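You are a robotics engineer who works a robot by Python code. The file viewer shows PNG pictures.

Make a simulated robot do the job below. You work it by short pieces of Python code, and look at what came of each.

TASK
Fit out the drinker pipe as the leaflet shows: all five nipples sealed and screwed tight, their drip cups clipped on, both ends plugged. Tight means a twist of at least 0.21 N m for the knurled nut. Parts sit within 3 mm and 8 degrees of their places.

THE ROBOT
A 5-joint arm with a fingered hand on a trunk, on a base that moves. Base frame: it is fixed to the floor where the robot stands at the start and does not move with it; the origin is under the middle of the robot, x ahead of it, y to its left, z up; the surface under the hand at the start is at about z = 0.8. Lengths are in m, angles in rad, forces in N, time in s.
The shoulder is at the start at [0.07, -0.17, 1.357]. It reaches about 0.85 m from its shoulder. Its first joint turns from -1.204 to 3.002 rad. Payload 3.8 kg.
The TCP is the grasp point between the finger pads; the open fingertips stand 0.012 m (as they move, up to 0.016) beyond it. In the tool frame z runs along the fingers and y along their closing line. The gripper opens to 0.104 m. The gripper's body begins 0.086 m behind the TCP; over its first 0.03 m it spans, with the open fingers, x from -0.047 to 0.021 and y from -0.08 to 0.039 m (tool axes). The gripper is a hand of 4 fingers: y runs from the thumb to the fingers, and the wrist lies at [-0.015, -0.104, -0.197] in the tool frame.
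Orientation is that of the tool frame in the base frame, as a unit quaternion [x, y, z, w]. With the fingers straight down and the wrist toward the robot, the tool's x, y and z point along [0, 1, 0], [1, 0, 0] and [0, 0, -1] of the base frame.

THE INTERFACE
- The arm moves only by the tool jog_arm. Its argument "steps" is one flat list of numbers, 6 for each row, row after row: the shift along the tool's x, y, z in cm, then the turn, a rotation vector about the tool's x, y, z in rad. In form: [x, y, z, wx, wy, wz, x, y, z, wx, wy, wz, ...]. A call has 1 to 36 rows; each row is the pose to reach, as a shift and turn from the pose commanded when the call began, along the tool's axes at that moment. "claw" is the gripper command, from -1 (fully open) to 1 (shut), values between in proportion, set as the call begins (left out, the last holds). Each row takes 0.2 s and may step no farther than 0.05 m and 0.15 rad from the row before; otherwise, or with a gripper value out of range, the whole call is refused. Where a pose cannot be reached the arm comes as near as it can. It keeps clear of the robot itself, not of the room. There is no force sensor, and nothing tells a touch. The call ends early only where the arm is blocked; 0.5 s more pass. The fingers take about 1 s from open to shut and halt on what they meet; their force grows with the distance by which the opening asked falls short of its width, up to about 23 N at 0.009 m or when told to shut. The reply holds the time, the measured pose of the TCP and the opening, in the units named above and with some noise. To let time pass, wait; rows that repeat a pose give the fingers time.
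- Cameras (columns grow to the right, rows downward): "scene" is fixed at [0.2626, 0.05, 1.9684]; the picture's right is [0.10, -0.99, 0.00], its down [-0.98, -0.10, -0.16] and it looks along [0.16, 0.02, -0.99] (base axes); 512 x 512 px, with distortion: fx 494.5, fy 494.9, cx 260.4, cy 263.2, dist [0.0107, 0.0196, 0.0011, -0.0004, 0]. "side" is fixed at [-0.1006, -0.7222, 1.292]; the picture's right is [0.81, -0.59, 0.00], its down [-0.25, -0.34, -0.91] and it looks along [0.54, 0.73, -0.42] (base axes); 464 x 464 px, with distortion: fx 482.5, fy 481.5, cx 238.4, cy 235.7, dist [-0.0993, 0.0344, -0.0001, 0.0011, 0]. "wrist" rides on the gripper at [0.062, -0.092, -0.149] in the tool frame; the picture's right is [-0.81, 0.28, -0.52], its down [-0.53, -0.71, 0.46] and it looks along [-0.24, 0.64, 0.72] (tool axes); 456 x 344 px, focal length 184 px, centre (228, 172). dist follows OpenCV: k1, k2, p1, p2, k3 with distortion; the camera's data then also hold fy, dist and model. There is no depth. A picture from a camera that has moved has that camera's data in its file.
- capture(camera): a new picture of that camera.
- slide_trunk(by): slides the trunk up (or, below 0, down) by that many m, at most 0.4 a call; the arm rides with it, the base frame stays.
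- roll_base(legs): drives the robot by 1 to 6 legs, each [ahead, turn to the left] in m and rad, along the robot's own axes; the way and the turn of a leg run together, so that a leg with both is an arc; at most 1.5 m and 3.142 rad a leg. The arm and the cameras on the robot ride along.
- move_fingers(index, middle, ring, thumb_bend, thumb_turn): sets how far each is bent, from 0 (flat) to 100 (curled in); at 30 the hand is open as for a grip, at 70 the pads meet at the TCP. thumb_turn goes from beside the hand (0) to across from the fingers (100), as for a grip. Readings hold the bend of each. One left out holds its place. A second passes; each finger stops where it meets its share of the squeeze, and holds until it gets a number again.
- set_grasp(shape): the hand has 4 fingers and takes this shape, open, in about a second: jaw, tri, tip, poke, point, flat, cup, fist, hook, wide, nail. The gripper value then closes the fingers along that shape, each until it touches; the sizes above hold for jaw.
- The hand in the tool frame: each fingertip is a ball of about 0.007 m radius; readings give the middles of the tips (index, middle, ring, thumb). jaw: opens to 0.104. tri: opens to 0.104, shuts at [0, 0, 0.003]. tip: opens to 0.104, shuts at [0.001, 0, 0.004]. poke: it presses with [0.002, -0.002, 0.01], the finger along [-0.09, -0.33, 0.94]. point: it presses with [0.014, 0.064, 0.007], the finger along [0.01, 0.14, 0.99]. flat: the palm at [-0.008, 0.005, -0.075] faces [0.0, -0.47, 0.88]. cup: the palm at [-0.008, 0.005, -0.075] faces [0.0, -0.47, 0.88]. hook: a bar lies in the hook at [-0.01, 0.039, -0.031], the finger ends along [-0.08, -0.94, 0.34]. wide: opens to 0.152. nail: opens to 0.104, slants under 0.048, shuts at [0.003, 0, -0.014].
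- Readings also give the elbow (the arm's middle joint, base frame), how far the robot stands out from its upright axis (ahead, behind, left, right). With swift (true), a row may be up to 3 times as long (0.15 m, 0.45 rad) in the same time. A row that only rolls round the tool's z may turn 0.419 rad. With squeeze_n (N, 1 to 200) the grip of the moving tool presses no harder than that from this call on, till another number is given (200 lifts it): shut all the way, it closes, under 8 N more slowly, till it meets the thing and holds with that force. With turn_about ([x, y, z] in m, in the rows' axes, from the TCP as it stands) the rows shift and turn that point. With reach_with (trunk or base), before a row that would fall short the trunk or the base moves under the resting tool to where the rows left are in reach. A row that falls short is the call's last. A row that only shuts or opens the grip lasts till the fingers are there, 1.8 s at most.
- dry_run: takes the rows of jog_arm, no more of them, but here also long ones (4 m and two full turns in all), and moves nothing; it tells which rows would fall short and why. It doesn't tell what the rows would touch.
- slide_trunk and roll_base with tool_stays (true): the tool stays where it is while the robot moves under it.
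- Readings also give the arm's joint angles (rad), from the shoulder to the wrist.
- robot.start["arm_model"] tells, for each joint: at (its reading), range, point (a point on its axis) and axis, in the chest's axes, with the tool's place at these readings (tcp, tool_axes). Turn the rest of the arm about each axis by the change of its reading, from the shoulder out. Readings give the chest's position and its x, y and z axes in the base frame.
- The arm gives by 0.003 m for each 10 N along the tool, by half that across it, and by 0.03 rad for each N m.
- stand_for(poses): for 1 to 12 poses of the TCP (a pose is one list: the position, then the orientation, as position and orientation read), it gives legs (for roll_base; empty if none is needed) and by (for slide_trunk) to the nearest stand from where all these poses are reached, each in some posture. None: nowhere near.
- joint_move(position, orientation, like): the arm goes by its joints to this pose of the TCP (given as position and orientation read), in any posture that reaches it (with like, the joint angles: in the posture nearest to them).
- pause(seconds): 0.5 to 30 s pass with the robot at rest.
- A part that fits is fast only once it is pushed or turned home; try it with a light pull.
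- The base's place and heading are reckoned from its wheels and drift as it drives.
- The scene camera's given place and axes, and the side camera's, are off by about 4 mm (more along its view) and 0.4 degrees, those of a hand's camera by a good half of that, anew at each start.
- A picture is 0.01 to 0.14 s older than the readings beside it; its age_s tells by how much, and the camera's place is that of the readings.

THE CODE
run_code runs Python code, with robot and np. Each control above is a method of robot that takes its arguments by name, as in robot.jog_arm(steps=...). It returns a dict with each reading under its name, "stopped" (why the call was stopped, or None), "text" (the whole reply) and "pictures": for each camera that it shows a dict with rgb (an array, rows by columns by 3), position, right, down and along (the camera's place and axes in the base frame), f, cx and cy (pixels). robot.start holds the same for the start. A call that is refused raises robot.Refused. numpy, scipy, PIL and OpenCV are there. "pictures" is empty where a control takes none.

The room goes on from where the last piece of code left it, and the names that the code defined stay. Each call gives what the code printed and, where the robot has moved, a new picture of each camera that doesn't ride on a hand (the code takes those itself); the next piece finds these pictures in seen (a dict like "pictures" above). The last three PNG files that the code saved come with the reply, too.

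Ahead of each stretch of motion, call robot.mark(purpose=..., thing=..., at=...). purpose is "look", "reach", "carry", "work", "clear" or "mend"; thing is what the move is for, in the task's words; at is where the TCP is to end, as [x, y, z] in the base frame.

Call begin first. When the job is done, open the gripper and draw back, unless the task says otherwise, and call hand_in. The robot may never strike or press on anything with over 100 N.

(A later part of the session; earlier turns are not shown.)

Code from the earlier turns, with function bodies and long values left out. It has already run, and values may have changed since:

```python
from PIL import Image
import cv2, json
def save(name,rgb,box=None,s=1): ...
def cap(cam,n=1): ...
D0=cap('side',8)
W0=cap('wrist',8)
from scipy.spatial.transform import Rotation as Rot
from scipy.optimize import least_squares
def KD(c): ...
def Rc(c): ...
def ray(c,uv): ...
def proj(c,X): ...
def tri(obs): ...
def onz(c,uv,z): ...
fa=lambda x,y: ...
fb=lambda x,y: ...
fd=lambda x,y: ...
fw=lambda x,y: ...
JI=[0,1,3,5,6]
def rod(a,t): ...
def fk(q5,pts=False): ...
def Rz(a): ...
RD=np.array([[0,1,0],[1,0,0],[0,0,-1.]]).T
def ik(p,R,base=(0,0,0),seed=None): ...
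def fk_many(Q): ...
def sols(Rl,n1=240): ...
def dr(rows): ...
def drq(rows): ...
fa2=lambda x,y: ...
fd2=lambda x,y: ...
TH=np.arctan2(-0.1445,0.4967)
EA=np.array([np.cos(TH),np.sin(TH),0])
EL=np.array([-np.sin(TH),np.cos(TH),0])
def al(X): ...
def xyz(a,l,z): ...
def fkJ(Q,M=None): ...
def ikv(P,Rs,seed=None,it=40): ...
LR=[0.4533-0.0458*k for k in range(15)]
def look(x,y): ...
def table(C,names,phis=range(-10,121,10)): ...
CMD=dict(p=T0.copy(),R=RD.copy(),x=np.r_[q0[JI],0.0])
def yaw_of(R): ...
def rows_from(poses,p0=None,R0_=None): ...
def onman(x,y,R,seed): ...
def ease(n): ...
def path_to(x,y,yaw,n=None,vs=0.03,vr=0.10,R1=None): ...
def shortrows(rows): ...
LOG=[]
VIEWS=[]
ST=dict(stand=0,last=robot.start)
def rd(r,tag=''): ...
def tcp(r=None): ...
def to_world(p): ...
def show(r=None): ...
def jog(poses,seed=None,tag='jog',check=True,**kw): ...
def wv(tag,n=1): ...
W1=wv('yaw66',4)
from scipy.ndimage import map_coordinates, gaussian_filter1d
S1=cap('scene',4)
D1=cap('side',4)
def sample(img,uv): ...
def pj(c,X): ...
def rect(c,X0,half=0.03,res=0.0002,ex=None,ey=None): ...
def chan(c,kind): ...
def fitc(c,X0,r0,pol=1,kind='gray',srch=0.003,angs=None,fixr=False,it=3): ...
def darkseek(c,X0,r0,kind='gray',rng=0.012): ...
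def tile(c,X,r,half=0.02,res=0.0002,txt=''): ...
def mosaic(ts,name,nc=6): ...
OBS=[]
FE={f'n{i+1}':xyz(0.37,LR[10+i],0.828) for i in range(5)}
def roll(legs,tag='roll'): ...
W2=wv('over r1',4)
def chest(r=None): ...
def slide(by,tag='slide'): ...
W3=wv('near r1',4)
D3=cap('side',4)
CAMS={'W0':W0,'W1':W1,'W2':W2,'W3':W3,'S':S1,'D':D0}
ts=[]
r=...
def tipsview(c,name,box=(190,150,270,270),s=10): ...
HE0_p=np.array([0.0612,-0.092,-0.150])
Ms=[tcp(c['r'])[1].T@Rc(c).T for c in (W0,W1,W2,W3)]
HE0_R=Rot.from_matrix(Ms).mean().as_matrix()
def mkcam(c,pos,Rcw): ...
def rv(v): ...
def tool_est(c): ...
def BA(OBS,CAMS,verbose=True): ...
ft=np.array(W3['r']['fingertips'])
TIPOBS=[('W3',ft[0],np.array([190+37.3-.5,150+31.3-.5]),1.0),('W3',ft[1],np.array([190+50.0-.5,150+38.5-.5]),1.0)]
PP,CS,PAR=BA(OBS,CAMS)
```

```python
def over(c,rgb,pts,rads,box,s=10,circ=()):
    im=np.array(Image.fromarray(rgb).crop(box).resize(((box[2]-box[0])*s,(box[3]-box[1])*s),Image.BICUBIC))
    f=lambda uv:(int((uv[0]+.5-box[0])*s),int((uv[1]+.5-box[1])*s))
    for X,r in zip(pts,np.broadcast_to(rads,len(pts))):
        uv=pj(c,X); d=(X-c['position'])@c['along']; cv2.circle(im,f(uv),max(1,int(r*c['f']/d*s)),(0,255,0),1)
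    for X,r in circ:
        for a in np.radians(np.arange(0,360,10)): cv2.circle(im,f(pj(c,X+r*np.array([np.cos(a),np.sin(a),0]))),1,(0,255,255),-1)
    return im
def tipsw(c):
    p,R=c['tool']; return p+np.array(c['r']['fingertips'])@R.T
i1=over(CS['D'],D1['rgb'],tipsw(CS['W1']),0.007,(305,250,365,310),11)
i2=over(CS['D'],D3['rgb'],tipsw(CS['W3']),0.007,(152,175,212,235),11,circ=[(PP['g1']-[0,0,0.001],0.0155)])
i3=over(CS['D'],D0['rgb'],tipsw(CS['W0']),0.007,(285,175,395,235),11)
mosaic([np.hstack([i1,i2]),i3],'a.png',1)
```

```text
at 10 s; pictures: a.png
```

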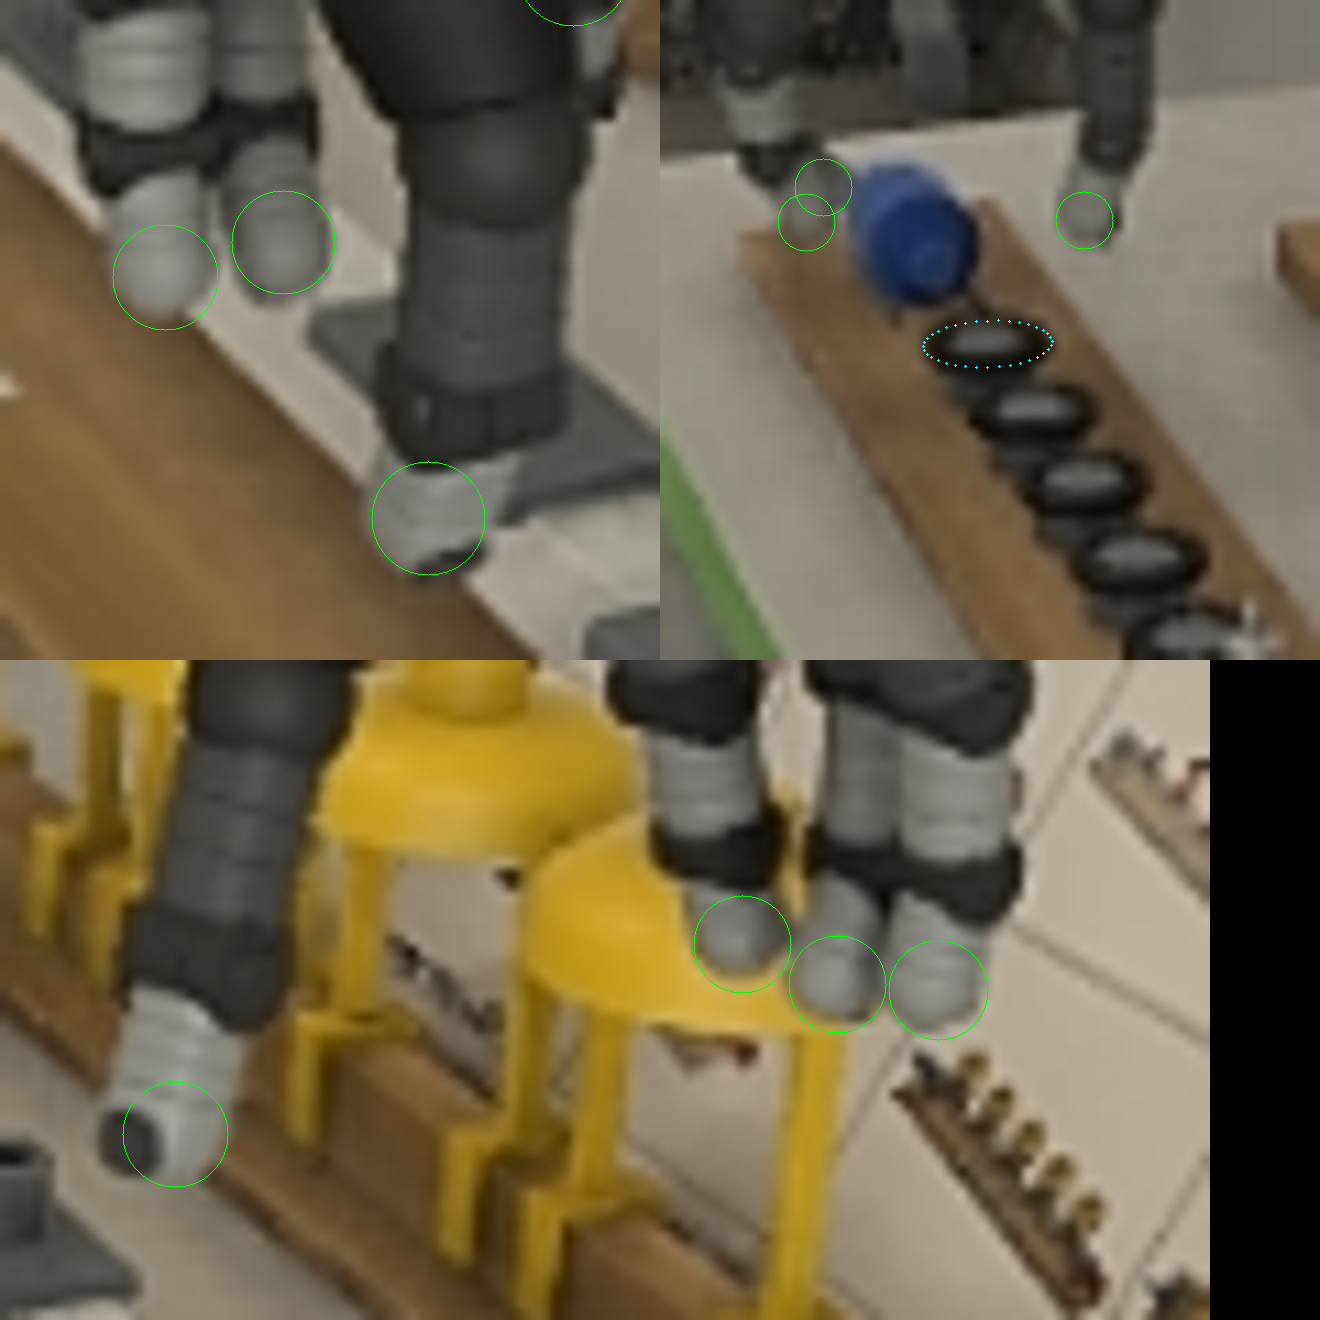

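```python
def arc(X,r,A):
    D=np.c_[np.cos(A),np.sin(A),0*A]; return X+r*D,np.c_[-np.sin(A),np.cos(A),0*A],D
def seg(Pa,Pb,N,n=10):
    t=(np.arange(n)+.5)/n; Pa=np.asarray(Pa);Pb=np.asarray(Pb); T=(Pb-Pa)/np.linalg.norm(Pb-Pa)
    return Pa+t[:,None]*(Pb-Pa),np.tile(T,(n,1)),np.tile(N,(n,1))
def azim(c,X): d=c['position']-X; return np.arctan2(d[1],d[0])
def findedge(c,img,P,T,N,pol,s):
    u=pj(c,P); t=pj(c,P+1e-4*T)-u; t/=np.linalg.norm(t,axis=1,keepdims=True); n=np.c_[t[:,1],-t[:,0]]
    n*=np.sign(np.einsum('ij,ij->i',n,pj(c,P+1e-4*N)-u))[:,None]
    ss=np.arange(-s-1,s+1.01,0.1); U=u[:,None]+ss[None,:,None]*n[:,None]
    V=sum(sample(img,U+k*t[:,None]) for k in(-.7,0,.7))/3
    G=gaussian_filter1d(V,3,axis=1,order=1,mode='nearest')*10; G=np.abs(G) if pol==0 else pol*G
    G=G[:,10:-10];ss=ss[10:-10]; i=G.argmax(1); g=G.max(1)
    h,w_=img.shape; ok=(i>0)&(i<len(ss)-1)&(u[:,0]>3)&(u[:,0]<w_-4)&(u[:,1]>3)&(u[:,1]<h-4)&((P-c['position'])@c['along']>0.03)
    return u+ss[i][:,None]*n,n,np.where(ok,g,0)
def edgefit(fn,x0,sig0,srch=(3,2,1.5),gmin=6,dbg=None):
    # fn(x) -> list of (cam,img,P,T,N,pol[,keep])
    x=np.array(x0,float); x0=x.copy(); sig0=np.array(sig0,float)
    for s in srch:
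        M=[]
        for it in fn(x):
            E,n,g=findedge(*it[:6],s); w=np.clip((g-gmin*0.5)/gmin,0,1)
            if len(it)>6: w=w*it[6]
            M.append((E,n,w))
        def res(v):
            xx=x0+v*sig0
            return np.concatenate([np.einsum('ij,ij->i',pj(it[0],it[2])-E,n)*w/0.25 for it,(E,n,w) in zip(fn(xx),M)]+[v])
        nv=len(x0)
        def loss(z):
            r=np.vstack([np.log1p(z),1/(1+z),-1/(1+z)**2]); r[0,-nv:]=z[-nv:];r[1,-nv:]=1;r[2,-nv:]=0; return r
        sol=least_squares(res,(x-x0)/sig0,loss=loss); x=x0+sol.x*sig0
    sd=np.sqrt(np.diag(np.linalg.inv(sol.jac.T@sol.jac)))*sig0
    w=np.concatenate([m[2] for m in M]); rr=sol.fun[:-nv][w>0.5]*0.25
    if dbg is not None: dbg[:]=[(it[0],pj(it[0],it[2]),m[0],m[2]) for it,m in zip(fn(x),M)]
    return x,sd,(int((np.abs(rr)<0.5).sum()),len(w),round(float(np.median(np.abs(rr))),2) if len(rr) else None)
def dbgimg(dbg,c,box=None,s=8,pad=8,gain=1.0):
    it=[d for d in dbg if d[0] is c or d[0]['rgb'] is c['rgb']]
    if box is None:
        U=np.vstack([d[1] for d in it]); box=(int(U[:,0].min()-pad),int(U[:,1].min()-pad),int(U[:,0].max()+pad),int(U[:,1].max()+pad))
    rgb=(255*(c['rgb']/255.)**(1/gain)).astype(np.uint8)
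    im=np.array(Image.fromarray(rgb).crop(box).resize((int((box[2]-box[0])*s),int((box[3]-box[1])*s)),Image.BICUBIC))
    f=lambda uv:(int((uv[0]+.5-box[0])*s),int((uv[1]+.5-box[1])*s))
    for _,U,E,w in it:
        for u,e,ww in zip(U,E,w):
            if np.abs(u).max()<2000: cv2.circle(im,f(u),1,(0,255,0) if ww>0.5 and np.linalg.norm(u-e)<0.6 else (255,0,255),-1)
    return im
HA=np.radians(np.arange(-80,81,10.))
GR={k:chan(CS[k],'gray') for k in CS}
dbg=[]
def fn(x):
    out=[]
    for cn,gs in (('W2',(1,2,3,4)),('W3',(1,2,3,4)),('D',(1,2,3,4))):
        c=CS[cn]
        for i in gs:
            X=np.r_[PP[f'g{i}'][:2]+x[3+2*(i-1):5+2*(i-1)],0]; az=azim(c,PP[f'g{i}'])
            out.append((c,GR[cn],*arc(X+[0,0,x[1]],x[0],az+np.pi+HA),1)); out.append((c,GR[cn],*arc(X+[0,0,x[2]],x[0],az+HA),1))
    return out
x,sd,q=edgefit(fn,[0.0155,0.826,0.822]+[0]*8,[.002,.003,.003]+[.001]*8,dbg=dbg); print(x,sd,q)
mosaic([dbgimg(dbg,CS['W3'],s=5,gain=1.5),dbgimg(dbg,CS['D'],s=10,gain=1.5)],'a.png',1)
```

```text
[ 0.0153  0.8262  0.8227  0.0001 -0.0002  0.0002 -0.0001  0.0002  0.      0.0003  0.0001] [0.     0.0002 0.0001 0.0001 0.0001 0.0001 0.0001 0.0001 0.0001 0.0001 0.    ] (360, 408, 0.1)
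at 10 s; pictures: a.png
```

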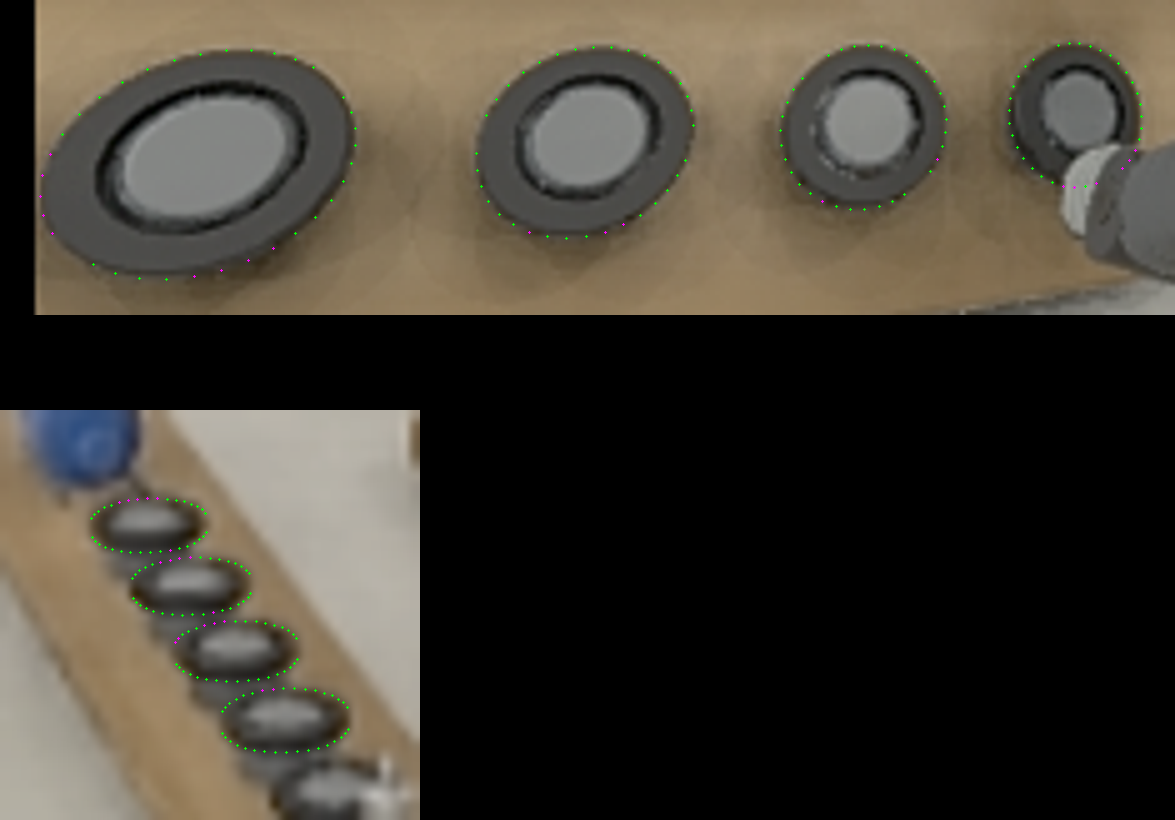

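```python
HE_p=HE0_p+PAR['he'][:3]; HE_R=rv(PAR['he'][3:])@HE0_R
ODO=dict(R=Rz(PAR[('st',1)][2]),t=None)
cc=np.r_[W3['r']['robot x, y, heading'][:2],0]; ODO['t']=cc-ODO['R']@cc+np.r_[PAR[('st',1)][:2],0]
def W(p): return ODO['R']@p+ODO['t']          # odometry -> world
def Wi(p): return ODO['R'].T@(p-ODO['t'])
def wcam(c):
    p,R=tcp(c['r']); p=W(p);R=ODO['R']@R
    d=mkcam(c,p+R@HE_p,R@HE_R); d['tool']=(p,R); return d
def look_(tag,n=2): return wcam(wv(tag,n))
def intool(c,X): p,R=c['tool']; return R.T@(X-p)
def fitring(c,X,dbg=None,sig=0.004,srch=(4,2,1.5)):
    g=chan(c,'gray'); az=azim(c,X)
    def fn(x):
        Y=X+[x[0],x[1],0]
        return [(c,g,*arc(Y+[0,0,0.00175],0.0153,az+np.pi+HA),1),(c,g,*arc(Y-[0,0,0.00175],0.0153,az+HA),1)]
    x,sd,q=edgefit(fn,[0,0],[sig,sig],srch=srch,dbg=dbg); return X+[x[0],x[1],0],q
def nudge(dw,dyaw=0,tag='nudge',**kw):
    # shift the tool by a world xy vector, staying on the arm's surface; returns the change of height
    c,B=chest(); d=B.T@ODO['R'].T@np.r_[dw[:2],0]; z0=CMD['p'][2]
    o,ms,sd=path_to(CMD['p'][0]+d[0],CMD['p'][1]+d[1],yaw_of(CMD['R'])+dyaw)
    jog(o,sd,tag,check=False,**kw); return CMD['p'][2]-z0
ZR=0.8244
c=wcam(W3); X,q=fitring(c,np.r_[PP['g1'][:2],ZR]); p,R=c['tool']
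GRIP_R=np.array([0,0.0008,0.0033])
d=X-(p+R@GRIP_R); print(q,'need',d*1e3)
nudge(d); show()
c=look_('r1 centred'); X,q=fitring(c,np.r_[PP['g1'][:2],ZR]); p,R=c['tool']; d=X-(p+R@GRIP_R); print(q,'left',d*1e3)
if np.linalg.norm(d[:2])<0.0015:
    slide(d[2]); show()
    c=look_('r1 down'); dbg=[]; X,q=fitring(c,np.r_[PP['g1'][:2],ZR],dbg); print(q,'in tool',intool(c,X)*1e3)
    mosaic([dbgimg(dbg,c,(195,170,265,245),10)],'a.png')
```

```text
(28, 34, 0.1) need [  7.3882  -4.9244 -34.7027]
t 11.0 pos [0.4855 0.3302 0.8582] table [0.3739 0.4527 0.8582] yaw_t 150.4 err mm [ 1.9 -0.8  0.9] rad [ 0.004  0.001 -0.003] w 0.0517 bend [50.0, 50.0, 95.0, 50.0, 100.0] H 1.2668
(29, 34, 0.08) left [ -0.3625   0.1234 -30.5027]
t 12.1 pos [0.4852 0.3298 0.8279] table [0.3738 0.4522 0.8279] yaw_t 150.4 err mm [ 1.3 -0.7  0.4] rad [ 0.003  0.003 -0.002] w 0.0517 bend [50.0, 50.0, 95.0, 50.0, 100.0] H 1.2368
(30, 34, 0.18) in tool [-0.2644  0.5455  3.4999]
at 12 s; pictures: scene, side, a.png
```

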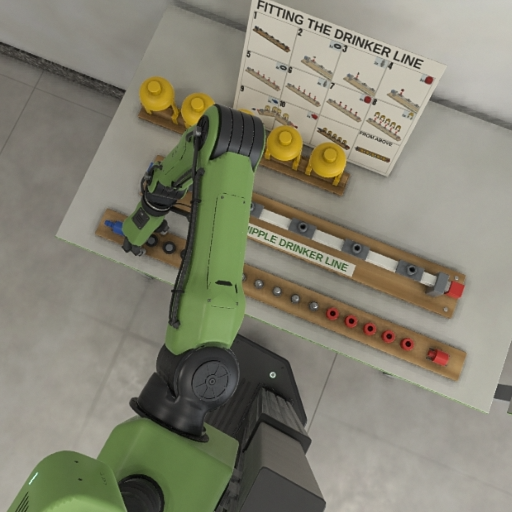

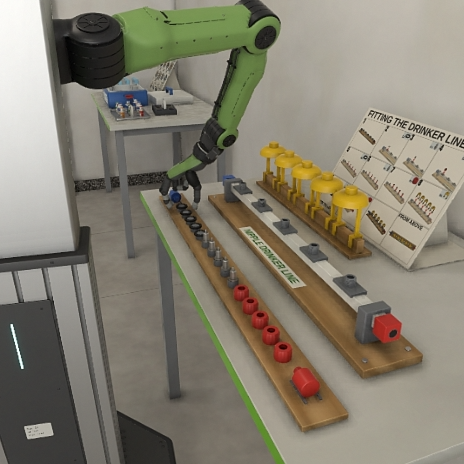

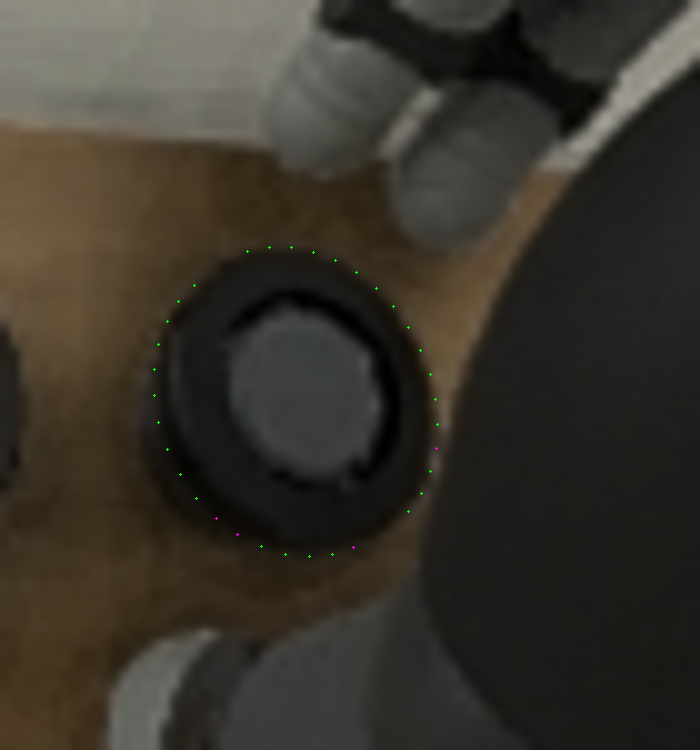

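```python
def grip(claw,tag='grip',**kw):
    return rd(robot.jog_arm(steps=[0,0,0,0,0,0],claw=float(claw),**kw),tag)
r=grip(1,squeeze_n=6); print(r['text'][:330])
c=look_('r1 shut'); dbg=[]; X,q=fitring(c,np.r_[PP['g1'][:2],ZR],dbg,srch=(2,1.5)); print(q,'in tool',intool(c,X)*1e3)
mosaic([dbgimg(dbg,c,(195,170,265,245),10,gain=1.5)],'a.png')
```

```text
time: 14.2
position: [0.4847, 0.3297, 0.8277]
orientation: [-0.376, 0.926, 0.0, -0.002]
grip_width: 0.0248
shape: tri
bend: [62.0, 61.0, 98.0, 59.0, 100.0]
fingertips: [[0.0088, 0.0176, 0.004], [-0.0078, 0.019, 0.004], [-0.0251, -0.0067, -0.0613], [-0.0005, -0.0208, 0.0019]]
joint angles: [-1.025, 1.929, 0.0, 1.833, 0.0, 0.368, 
(6, 34, 0.66) in tool [-0.2184 -1.1598  3.2975]
at 14 s; pictures: scene, side, a.png
```

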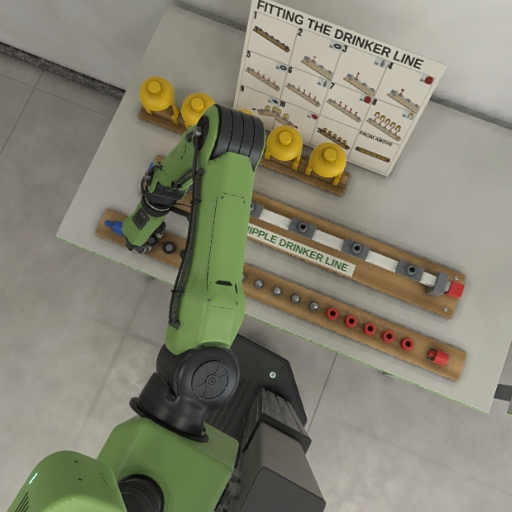

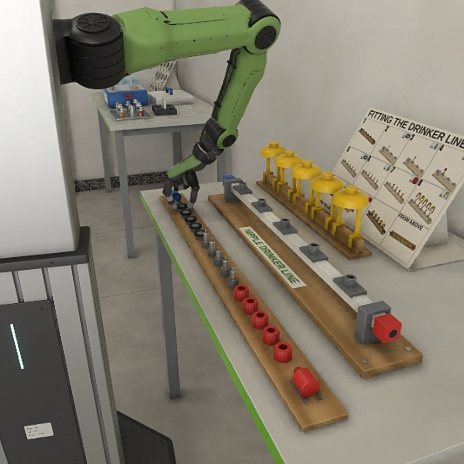

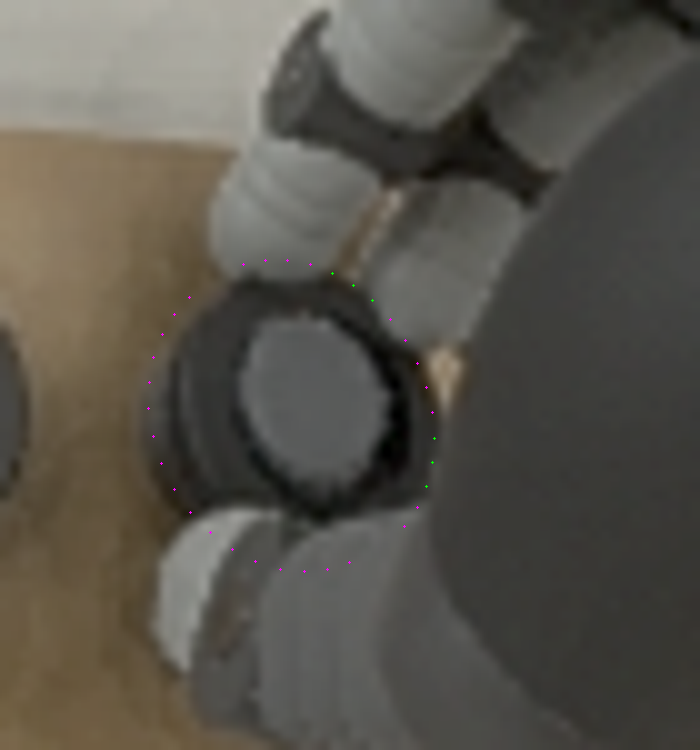

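```python
def torobot(Xw):
    c,B=chest(); return B.T@(Wi(np.asarray(Xw))-c)
def options(Xw,lo=-45,hi=130,phi=None):
    v=torobot(Xw)
    if phi is not None: v=Rz(-phi)@v
    ys=np.arange(lo,hi+1,5); X,m=ikv(np.tile([v[0],v[1],0],(len(ys),1)),Rot.from_euler('z',ys[:,None],degrees=True).as_matrix()@RD)
    hd=np.degrees(ST['last']['robot x, y, heading'][2]+np.arctan2(ODO['R'][1,0],ODO['R'][0,0])-TH+(phi or 0))
    print('robot xy',v[:2],'phi %.0f'%hd,' '.join(f'{y}:{x[5]:.3f}' for y,x,mm in zip(ys,X,m) if mm>0.06))
options(PP['s1']); print(CMD['p'],np.degrees(yaw_of(CMD['R'])))
robot.mark(purpose='carry',thing='sealing ring 1',at=[float(v) for v in Wi(PP['s1'])])
slide(0.10); show(); print(ST['last']['fingertips'])
c=look_('r1 lifted'); 
save('a.png',(255*(c['rgb']/255.)**(1/1.5)).astype(np.uint8),(165,160,275,270),9)
```

```text
robot xy [ 0.3024 -0.4987] phi 84 -40:0.470 -35:0.479 -30:0.487 -25:0.492 -20:0.496 -15:0.497 -10:0.497 -5:0.496 0:0.494 5:0.491 10:0.488 15:0.483 20:0.479 25:0.474 30:0.468 35:0.463 40:0.457 45:0.451 50:0.446
[ 0.3485 -0.3439 -0.4093] 66.0
t 15.9 pos [0.4847 0.3301 0.9276] table [0.3732 0.4524 0.9276] yaw_t 150.4 err mm [ 0.9  1.7 -1.7] rad [ 0.002  0.003 -0.002] w 0.0245 bend [62.0, 61.0, 100.0, 59.0, 100.0] H 1.3389
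[[0.0091, 0.0162, 0.0041], [-0.0079, 0.0179, 0.0041], [-0.0253, -0.0049, -0.0623], [0.001, -0.022, 0.0028]]
at 16 s; pictures: scene, side, a.png
```

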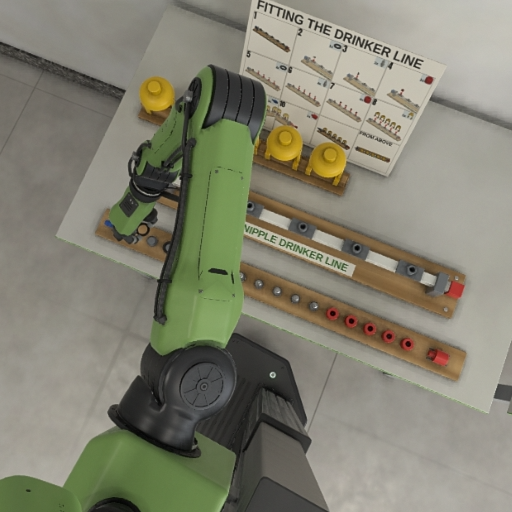

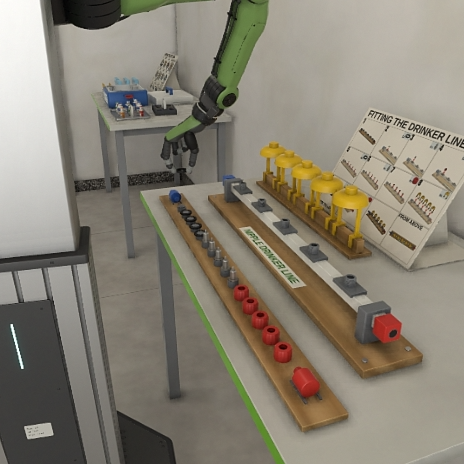

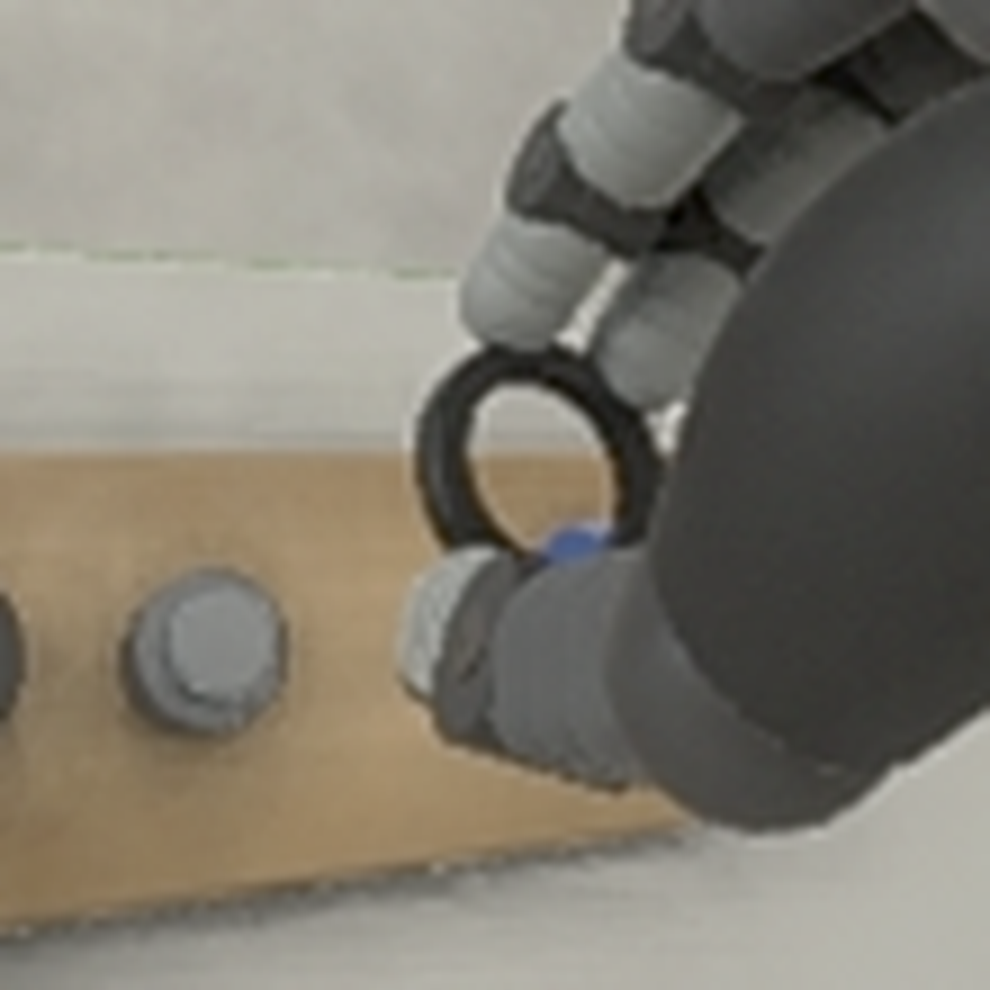

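```python
def toolcam(c):
    # camera in an upright frame that rides with the tool: axes (tool y, tool x, -tool z)
    return mkcam(c,RD@HE_p,RD@HE_R)
def tilted(P,T,N,X,w):
    Rm=rv(np.r_[w,0]); return (P-X)@Rm.T+X,T@Rm.T,N@Rm.T
def heldring(c,x0=(-0.002,0,-0.0035),dbg=None,ri=0.0105,free=False):
    t=toolcam(c); g=chan(c,'gray'); az=azim(t,np.array(x0)); hz=np.array([0,0,0.00175]); B=np.radians(np.arange(-70,71,10.))
    def fn(x):
        X=x[:3]
        return [(t,g,*tilted(*a,X,x[3:5]),pol) for a,pol in ((arc(X+hz,0.0153,az+np.pi+HA),1),(arc(X-hz,0.0153,az+HA),1),(arc(X+hz,x[5],az+B),-1),(arc(X-hz,x[5],az+np.pi+B),-1))]
    x,sd,q=edgefit(fn,[*x0,0,0,ri],[.003,.003,.0005,.05,.05,.001 if free else 1e-4],dbg=dbg,srch=(2.5,1.5,1.2),gmin=10)
    return x,sd,q
dbg=[]; x,sd,q=heldring(c,dbg=dbg,free=True); print('held (y,x,-z)',x*1e3,sd*1e3,q)
i1=dbgimg(dbg,c,(195,180,255,240),10,gain=1.5)
def phi_now(): return ST['last']['robot x, y, heading'][2]+np.arctan2(ODO['R'][1,0],ODO['R'][0,0])-TH
def goto(Xw,yaw,off=(0,0,0),zmin=None,tag='goto',dry=False,**kw):
    # bring the tool point off (tool axes) over Xw with this yaw in robot axes
    v=torobot(Xw)-Rz(np.radians(yaw))@RD@np.array(off,float)
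    o,ms,sd=path_to(v[0],v[1],np.radians(yaw)); z0=tcp()[0][2]; zs=[z0+p[2]-CMD['p'][2] for p,R in o]
    print('goto rows',len(o),'margin %.2f'%min(ms),'z min %.3f end %.3f'%(min(zs),zs[-1]))
    if min(ms)<0.02 or (zmin and min(zs)<zmin): raise RuntimeError('bad path')
    if dry: return o,zs
    return jog(o,sd,tag,**kw)
roll([[0,np.radians(69)-phi_now()]]); show()
options(PP['s1'])
HR=np.array([x[1],x[0],-x[2]])
goto(PP['s1'],25,HR,zmin=0.92); show()
c=look_('ring over s1'); 
mosaic([i1,np.array(Image.fromarray(c['rgb']).crop((60,60,330,344)).resize((810,852),Image.BICUBIC))],'a.png')
```

```text
held (y,x,-z) [-1.5667 -1.7625 -3.7108 15.9909 42.7907 10.5233] [ 0.2993  0.1988  0.4769 13.3485 12.1009  0.095 ] (46, 64, 0.1)
t 17.5 pos [0.5201 0.2043 0.9275] table [0.4423 0.3415 0.9275] yaw_t 135.2 err mm [ 0.6  0.9 -0. ] rad [ 0.002  0.003 -0.002] w 0.0238 bend [64.0, 62.0, 100.0, 59.0, 100.0] H 1.3369
robot xy [ 0.4234 -0.4008] phi 69 -20:0.401 -15:0.394 -10:0.391 -5:0.390 0:0.389 5:0.389 10:0.389 15:0.388 20:0.386 25:0.384 30:0.381 35:0.378 40:0.373 45:0.368 50:0.363 55:0.357 60:0.351 65:0.345 70:0.339 75:0.334 80:0.329 85:0.325 90:0.322 95:0.320 100:0.321 105:0.323
goto rows 8 margin 0.14 z min 0.929 end 0.954
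t 19.5 pos [0.6122 0.2325 0.9536] table [0.5229 0.3943 0.9536] yaw_t 94.0 err mm [ 2.9 -1.5 -0.1] rad [ 0.002  0.004 -0.004] w 0.0223 bend [63.0, 61.0, 100.0, 60.0, 100.0] H 1.337
at 20 s; pictures: scene, side, a.png
```

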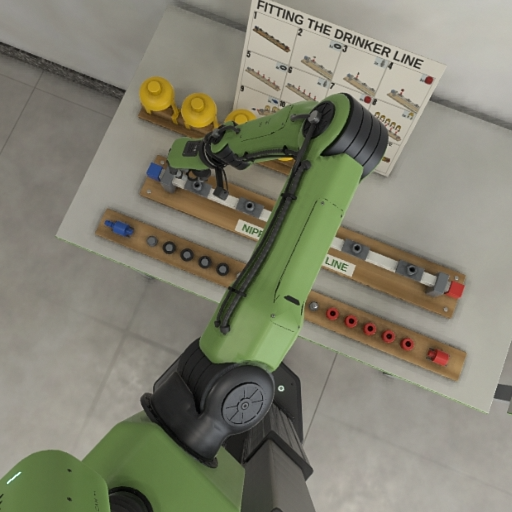

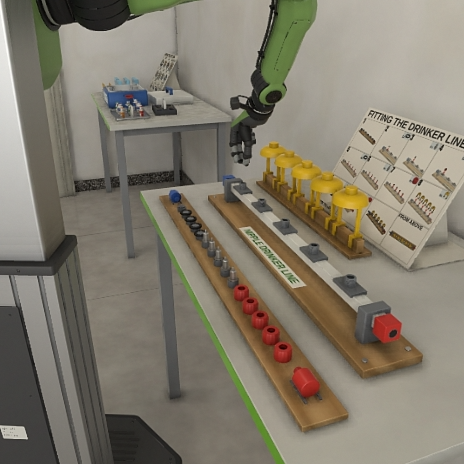

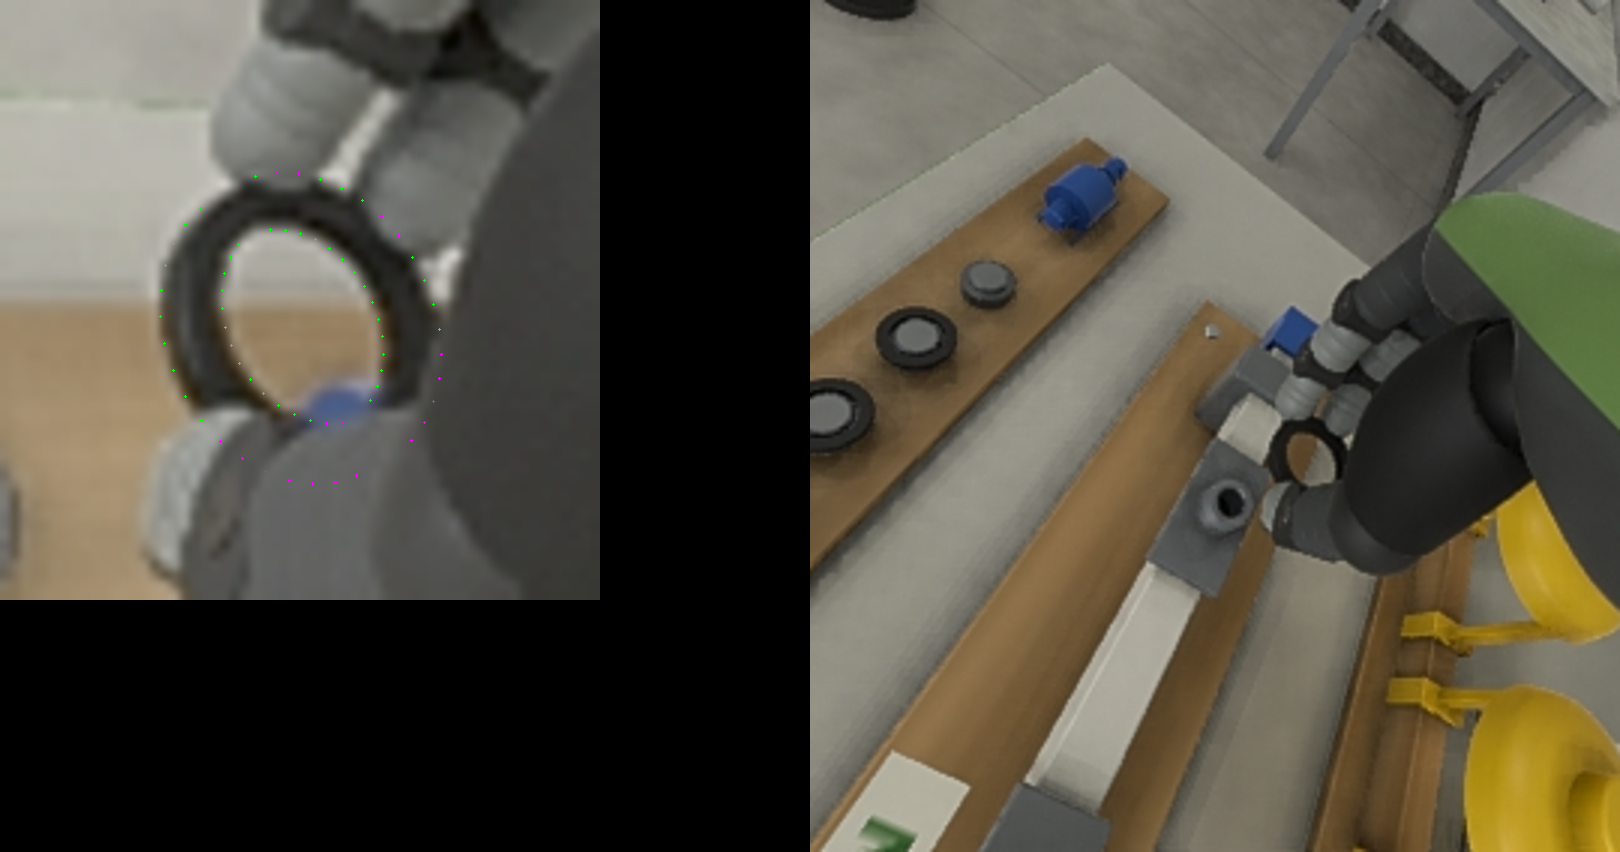

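```python
for L in LOG[-5:]: print(L['tag'],L['grip_width'],L['fingertips'])
dbg=[]; x,sd,q=heldring(c,dbg=dbg); print('held (y,x,-z)',x*1e3,sd*1e3,q)
i1=dbgimg(dbg,c,(180,180,255,245),10,gain=1.5)
X=darkseek(c,PP['s1'],0.0058); X,r,e=fitc(c,X,0.0058); print(al(X),al(PP['s1']),r,e,'in tool',intool(c,X)*1e3)
mosaic([i1,tile(c,X,[r,0.0095],0.04,0.00012)],'a.png')
```

```text
slide 0.0517 [[0.0083, 0.0328, 0.0048], [-0.0086, 0.0339, 0.002], [-0.0249, -0.0062, -0.0561], [-0.0001, -0.0336, 0.0029]]
grip 0.0248 [[0.0088, 0.0176, 0.004], [-0.0078, 0.019, 0.004], [-0.0251, -0.0067, -0.0613], [-0.0005, -0.0208, 0.0019]]
slide 0.0245 [[0.0091, 0.0162, 0.0041], [-0.0079, 0.0179, 0.0041], [-0.0253, -0.0049, -0.0623], [0.001, -0.022, 0.0028]]
roll 0.0238 [[0.0088, 0.0147, 0.0039], [-0.0079, 0.0179, 0.0041], [-0.0253, -0.0049, -0.0623], [0.0009, -0.0208, 0.0026]]
goto 0.0223 [[0.0088, 0.0147, 0.0039], [-0.0073, 0.0193, 0.0035], [-0.0253, -0.0049, -0.0623], [0.0002, -0.0207, 0.0035]]
held (y,x,-z) [ -1.8298  -4.003   -3.6607 -14.2087  57.2583  10.48  ] [ 0.3123  0.2059  0.4809 15.302  13.3145  0.079 ] (38, 64, 0.1)
[0.5245 0.3889 0.8928] [0.5237 0.3892 0.8928] 0.005722019102604666 0.11147628054416137 in tool [-0.4608 -3.8672 60.8198]
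at 20 s; pictures: a.png
```

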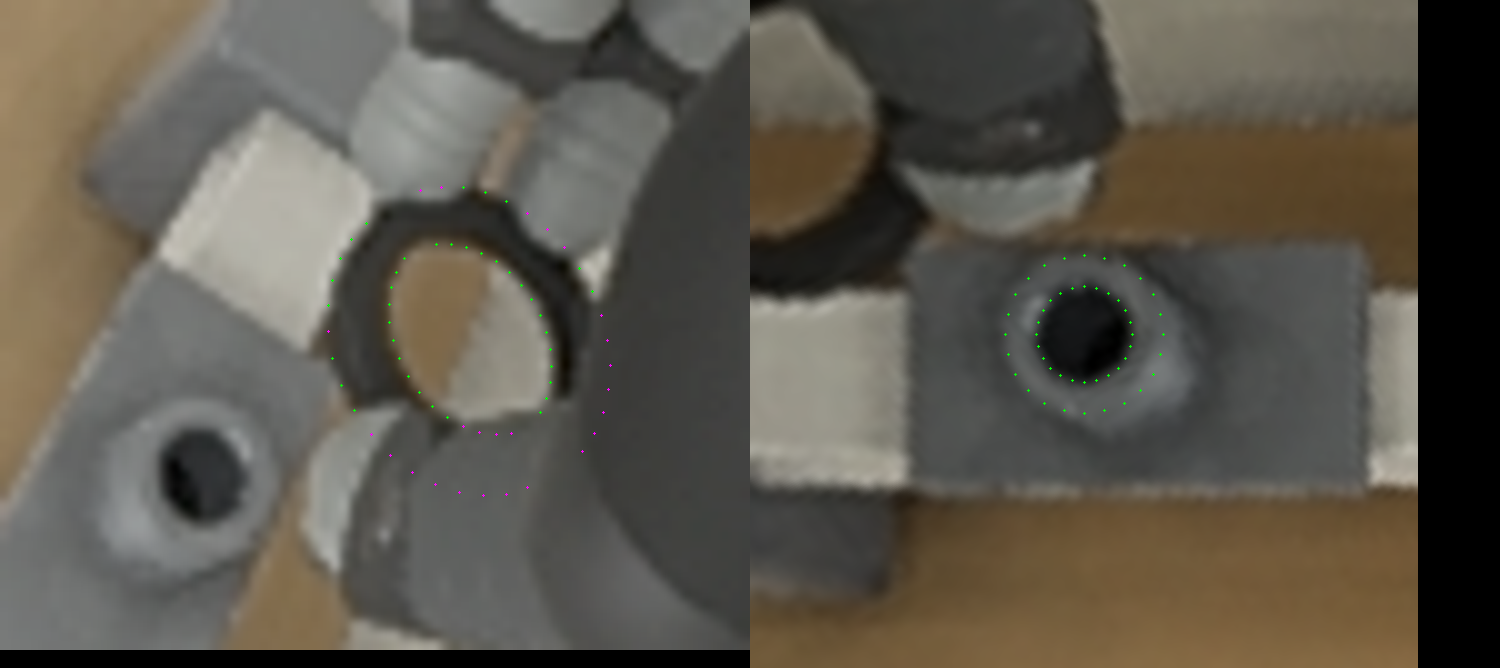

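```python
def claw_for(w): return float(np.clip(1-2*w/0.1034,-1,1))
def heldoff(x): return np.array([x[1],x[0],-x[2]])
p,R=c['tool']; d=X-(p+R@heldoff(x)); print(d*1e3)
dz=nudge(d,claw=claw_for(0.018)); show(); print(ST['last']['fingertips'])
c=look_('ring over s1 b'); x,sd,q=heldring(c,(x[0],x[1],-0.0035)); X,r,e=fitc(c,X,0.0058); p,R=c['tool']; d=X-(p+R@heldoff(x)); print(x*1e3,q,'left',d*1e3)
if np.linalg.norm(d[:2])<0.003:
    slide(d[2]+0.006); show(); print(ST['last']['fingertips'])
    c=look_('ring low s1'); dbg=[]; x,sd,q=heldring(c,(x[0],x[1],-0.0035),dbg=dbg); X2,r,e=fitc(c,X,0.0058); p,R=c['tool']; d=X2-(p+R@heldoff(x)); print(x*1e3,q,'left',d*1e3,r,e,al(X),al(X2))
    mosaic([dbgimg(dbg,c,(180,180,255,245),10,gain=1.5),tile(c,X2,[r,0.0095],0.04,0.00012)],'a.png')
```

```text
[ -4.1404  -1.3069 -57.1403]
t 20.0 pos [0.6061 0.2286 0.9508] table [0.5181 0.3888 0.9508] yaw_t 94.2 err mm [-0.2 -1.4 -0.3] rad [ 0.002 -0.001 -0.002] w 0.0222 bend [63.0, 61.0, 100.0, 60.0, 100.0] H 1.337
[[0.0088, 0.0147, 0.0039], [-0.0073, 0.0193, 0.0035], [-0.0253, -0.0049, -0.0623], [0.0002, -0.0207, 0.0035]]
[ -1.8371  -4.1836  -3.7565 -12.1098  54.095   10.469 ] (37, 64, 0.11) left [ -0.7861   0.2502 -54.2427]
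t 21.2 pos [0.6068 0.2311 0.9037] table [0.5181 0.3914 0.9037] yaw_t 94.2 err mm [ 3.1 -1.3  1.3] rad [ 0.002  0.001 -0.002] w 0.0227 bend [63.0, 62.0, 100.0, 59.0, 100.0] H 1.2881
[[0.0088, 0.0147, 0.0039], [-0.0096, 0.0189, 0.0029], [-0.0253, -0.0049, -0.0623], [0.0017, -0.0212, 0.0028]]
[ -2.2276  -4.2268  -3.5851 -16.4922   7.9485  10.4936] (25, 64, 0.09) left [ 0.0948  0.5651 -7.3186] 0.005258267238379425 0.09431696395374471 [0.5227 0.3859 0.8928] [0.5235 0.3887 0.8928]
at 21 s; pictures: scene, side, a.png
```

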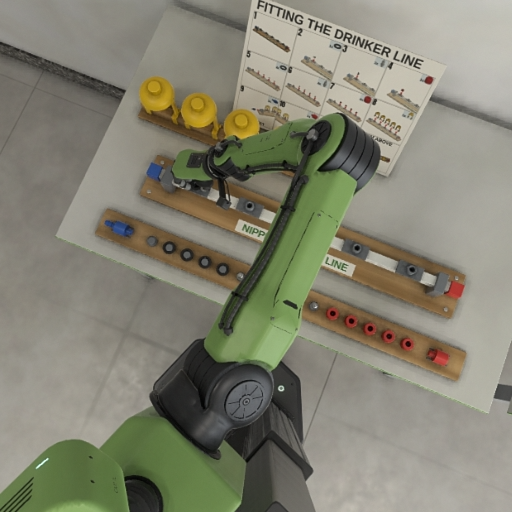

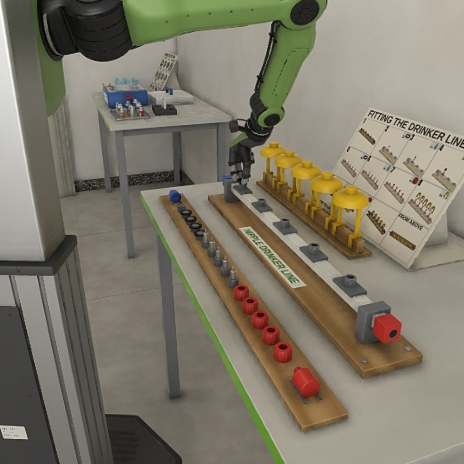

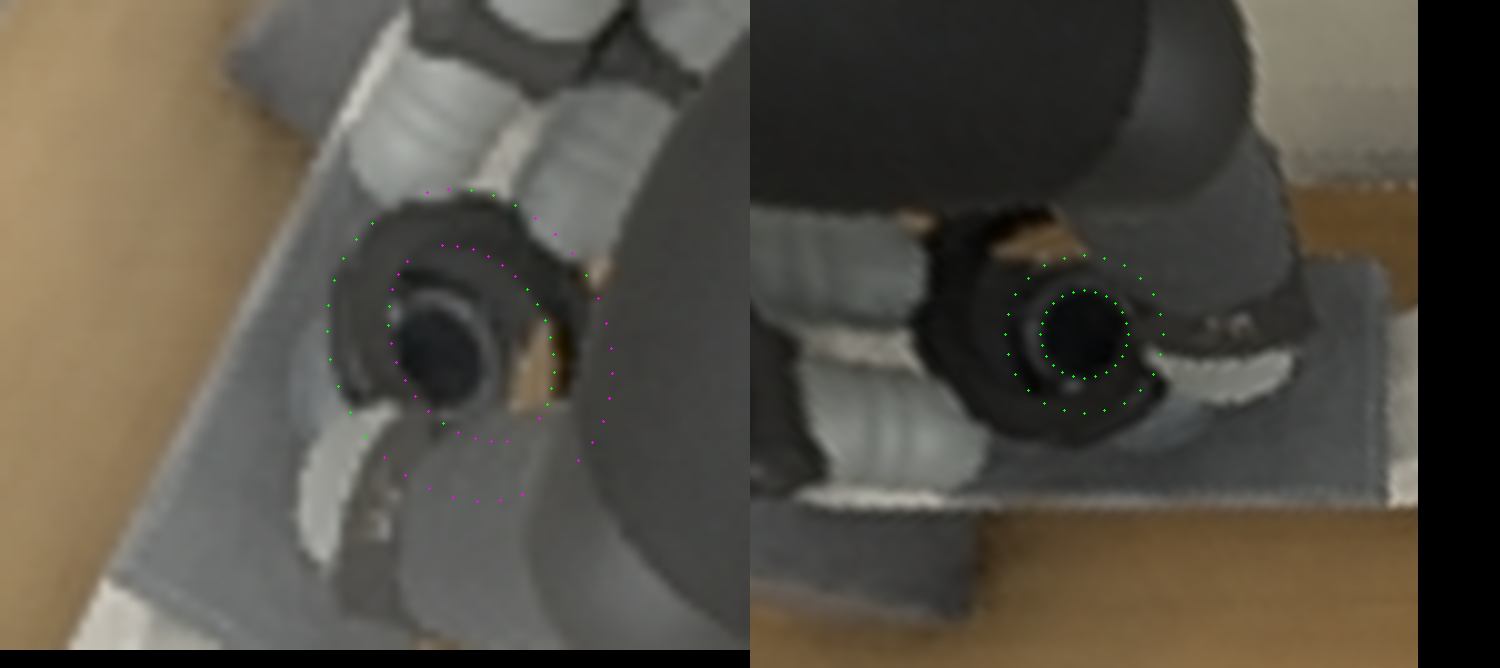

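```python
Hc=1.3572
for L in LOG:
    if L['tag']=='slide': Hc=L['trunk travel left (down, up)']
    print(L['tag'],L['trunk travel left (down, up)'],L['chest position'][2],round(L['position'][2]-L['cmd'][0][2],4))
cs=wcam([v for v in VIEWS if v['tag']=='ring over s1'][0]); Xs,r,e=fitc(cs,darkseek(cs,PP['s1'],0.0058),0.0058)
g=chan(cs,'gray'); wood=cs['rgb'][...,0].astype(float)-cs['rgb'][...,2]
UZ=np.array([0,0,1.])
def fn(x):
    hl,hw,zt,zb,rb=x[:5]; Rm=Rz(x[5]); ea=Rm@EA; el=Rm@EL; C_=np.r_[Xs[:2],0]
    P=lambda a,l,z:C_+a*ea+l*el+z*UZ
    az=azim(cs,Xs)
    return [(cs,g,*seg(P(-.008,hl,zt),P(.008,hl,zt),el,8),1),(cs,g,*seg(P(-.008,-hl,zb),P(.008,-hl,zb),-el,8),1),
            (cs,wood,*seg(P(hw,-hl*.9,zt),P(hw,-hl*.3,zt),ea,10),1),(cs,g,*seg(P(-hw,-hl*.9,zb),P(-hw,hl*.9,zb),-ea,16),1)]
dbg=[];x_,sd,q=edgefit(fn,[.029,.0155,0.878,0.875,0.0095,0],[.003,.002,.003,.003,.001,.01],dbg=dbg); print(x_,sd,q)
mosaic([dbgimg(dbg,cs,s=10,gain=1.3)],'a.png')
```

```text
tri [-0.81, 0.13] 1.3572 1.3577
jog [-0.81, 0.13] 1.3572 1.3574
roll [-0.81, 0.13] 1.3567 1.3579
slide [-0.72, 0.22] 1.2671 1.2678
nudge [-0.72, 0.22] 1.2668 1.2675
slide [-0.689, 0.251] 1.2368 1.2372
grip [-0.689, 0.251] 1.2367 1.237
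slide [-0.789, 0.151] 1.3389 1.3369
roll [-0.789, 0.151] 1.3369 1.3368
goto [-0.789, 0.151] 1.337 1.3368
nudge [-0.789, 0.151] 1.337 1.3365
slide [-0.741, 0.199] 1.2881 1.2894
[0.0301 0.0156 0.8768 0.8774 0.0095 0.0232] [0.0007 0.0005 0.0013 0.0025 0.001  0.0065] (37, 42, 0.2)
at 21 s; pictures: a.png
```

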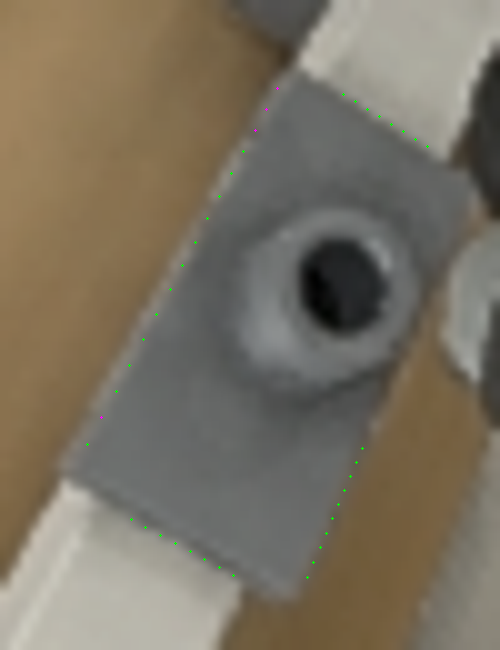

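```python
ST['H']=1.2885
def slide(by,tag='slide'):
    r=robot.slide_trunk(by=float(by)); ST['H']+=by; return rd(r,tag)
def zc(): return ST['H']+CMD['p'][2]+0.0003
def show(r=None):
    r=r or ST['last']; p,R=tcp(r); c,B=chest(r)
    er=Rot.from_matrix(B.T@R@CMD['R'].T).as_rotvec()
    print('t',r['time'],'table',al(W(p)),'zc %.4f dz %.1f'%(zc(),(p[2]-zc())*1e3),'yaw_t %.1f'%np.degrees(yaw_of(ODO['R']@R)-TH),'rad',np.round(er,3),'w',r['grip_width'],'bend',r['bend'])
def wv(tag,n=1):
    c=cap('wrist',n); c['tag']=tag;c['stand']=ST['stand'];c['zc']=zc();c['r']={k:v for k,v in ST['last'].items() if k!='pictures'}; VIEWS.append(c); return c
def wcam(c,free=True):
    p,R=tcp(c['r']); p=W(p);R=ODO['R']@R
    if free and 'zc' in c: p[2]=0.75*c['zc']+0.25*p[2]
    d=mkcam(c,p+R@HE_p,R@HE_R); d['tool']=(p,R); return d
def crop(c,box=(180,180,255,245),s=8,gain=1.4):
    rgb=(255*(c['rgb']/255.)**(1/gain)).astype(np.uint8)
    return np.array(Image.fromarray(rgb).crop(box).resize((int((box[2]-box[0])*s),int((box[3]-box[1])*s)),Image.BICUBIC))
slide(-0.0125); show(); c=look_('ring on s1'); i1=crop(c)
x,sd,q=heldring(c,(x[0],x[1],-0.0035)); print(x*1e3,q)
mosaic([i1],'a.png')
```

```text
t 22.1 table [0.5203 0.39   0.8907] zc 0.8906 dz 0.1 yaw_t 93.8 rad [ 0.002  0.001 -0.002] w 0.0228 bend [63.0, 62.0, 100.0, 59.0, 100.0]
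[ -2.5056  -4.5068  -3.4219 -12.6694  11.5822  10.4604] (15, 64, 0.22)
at 22 s; pictures: scene, side, a.png
```

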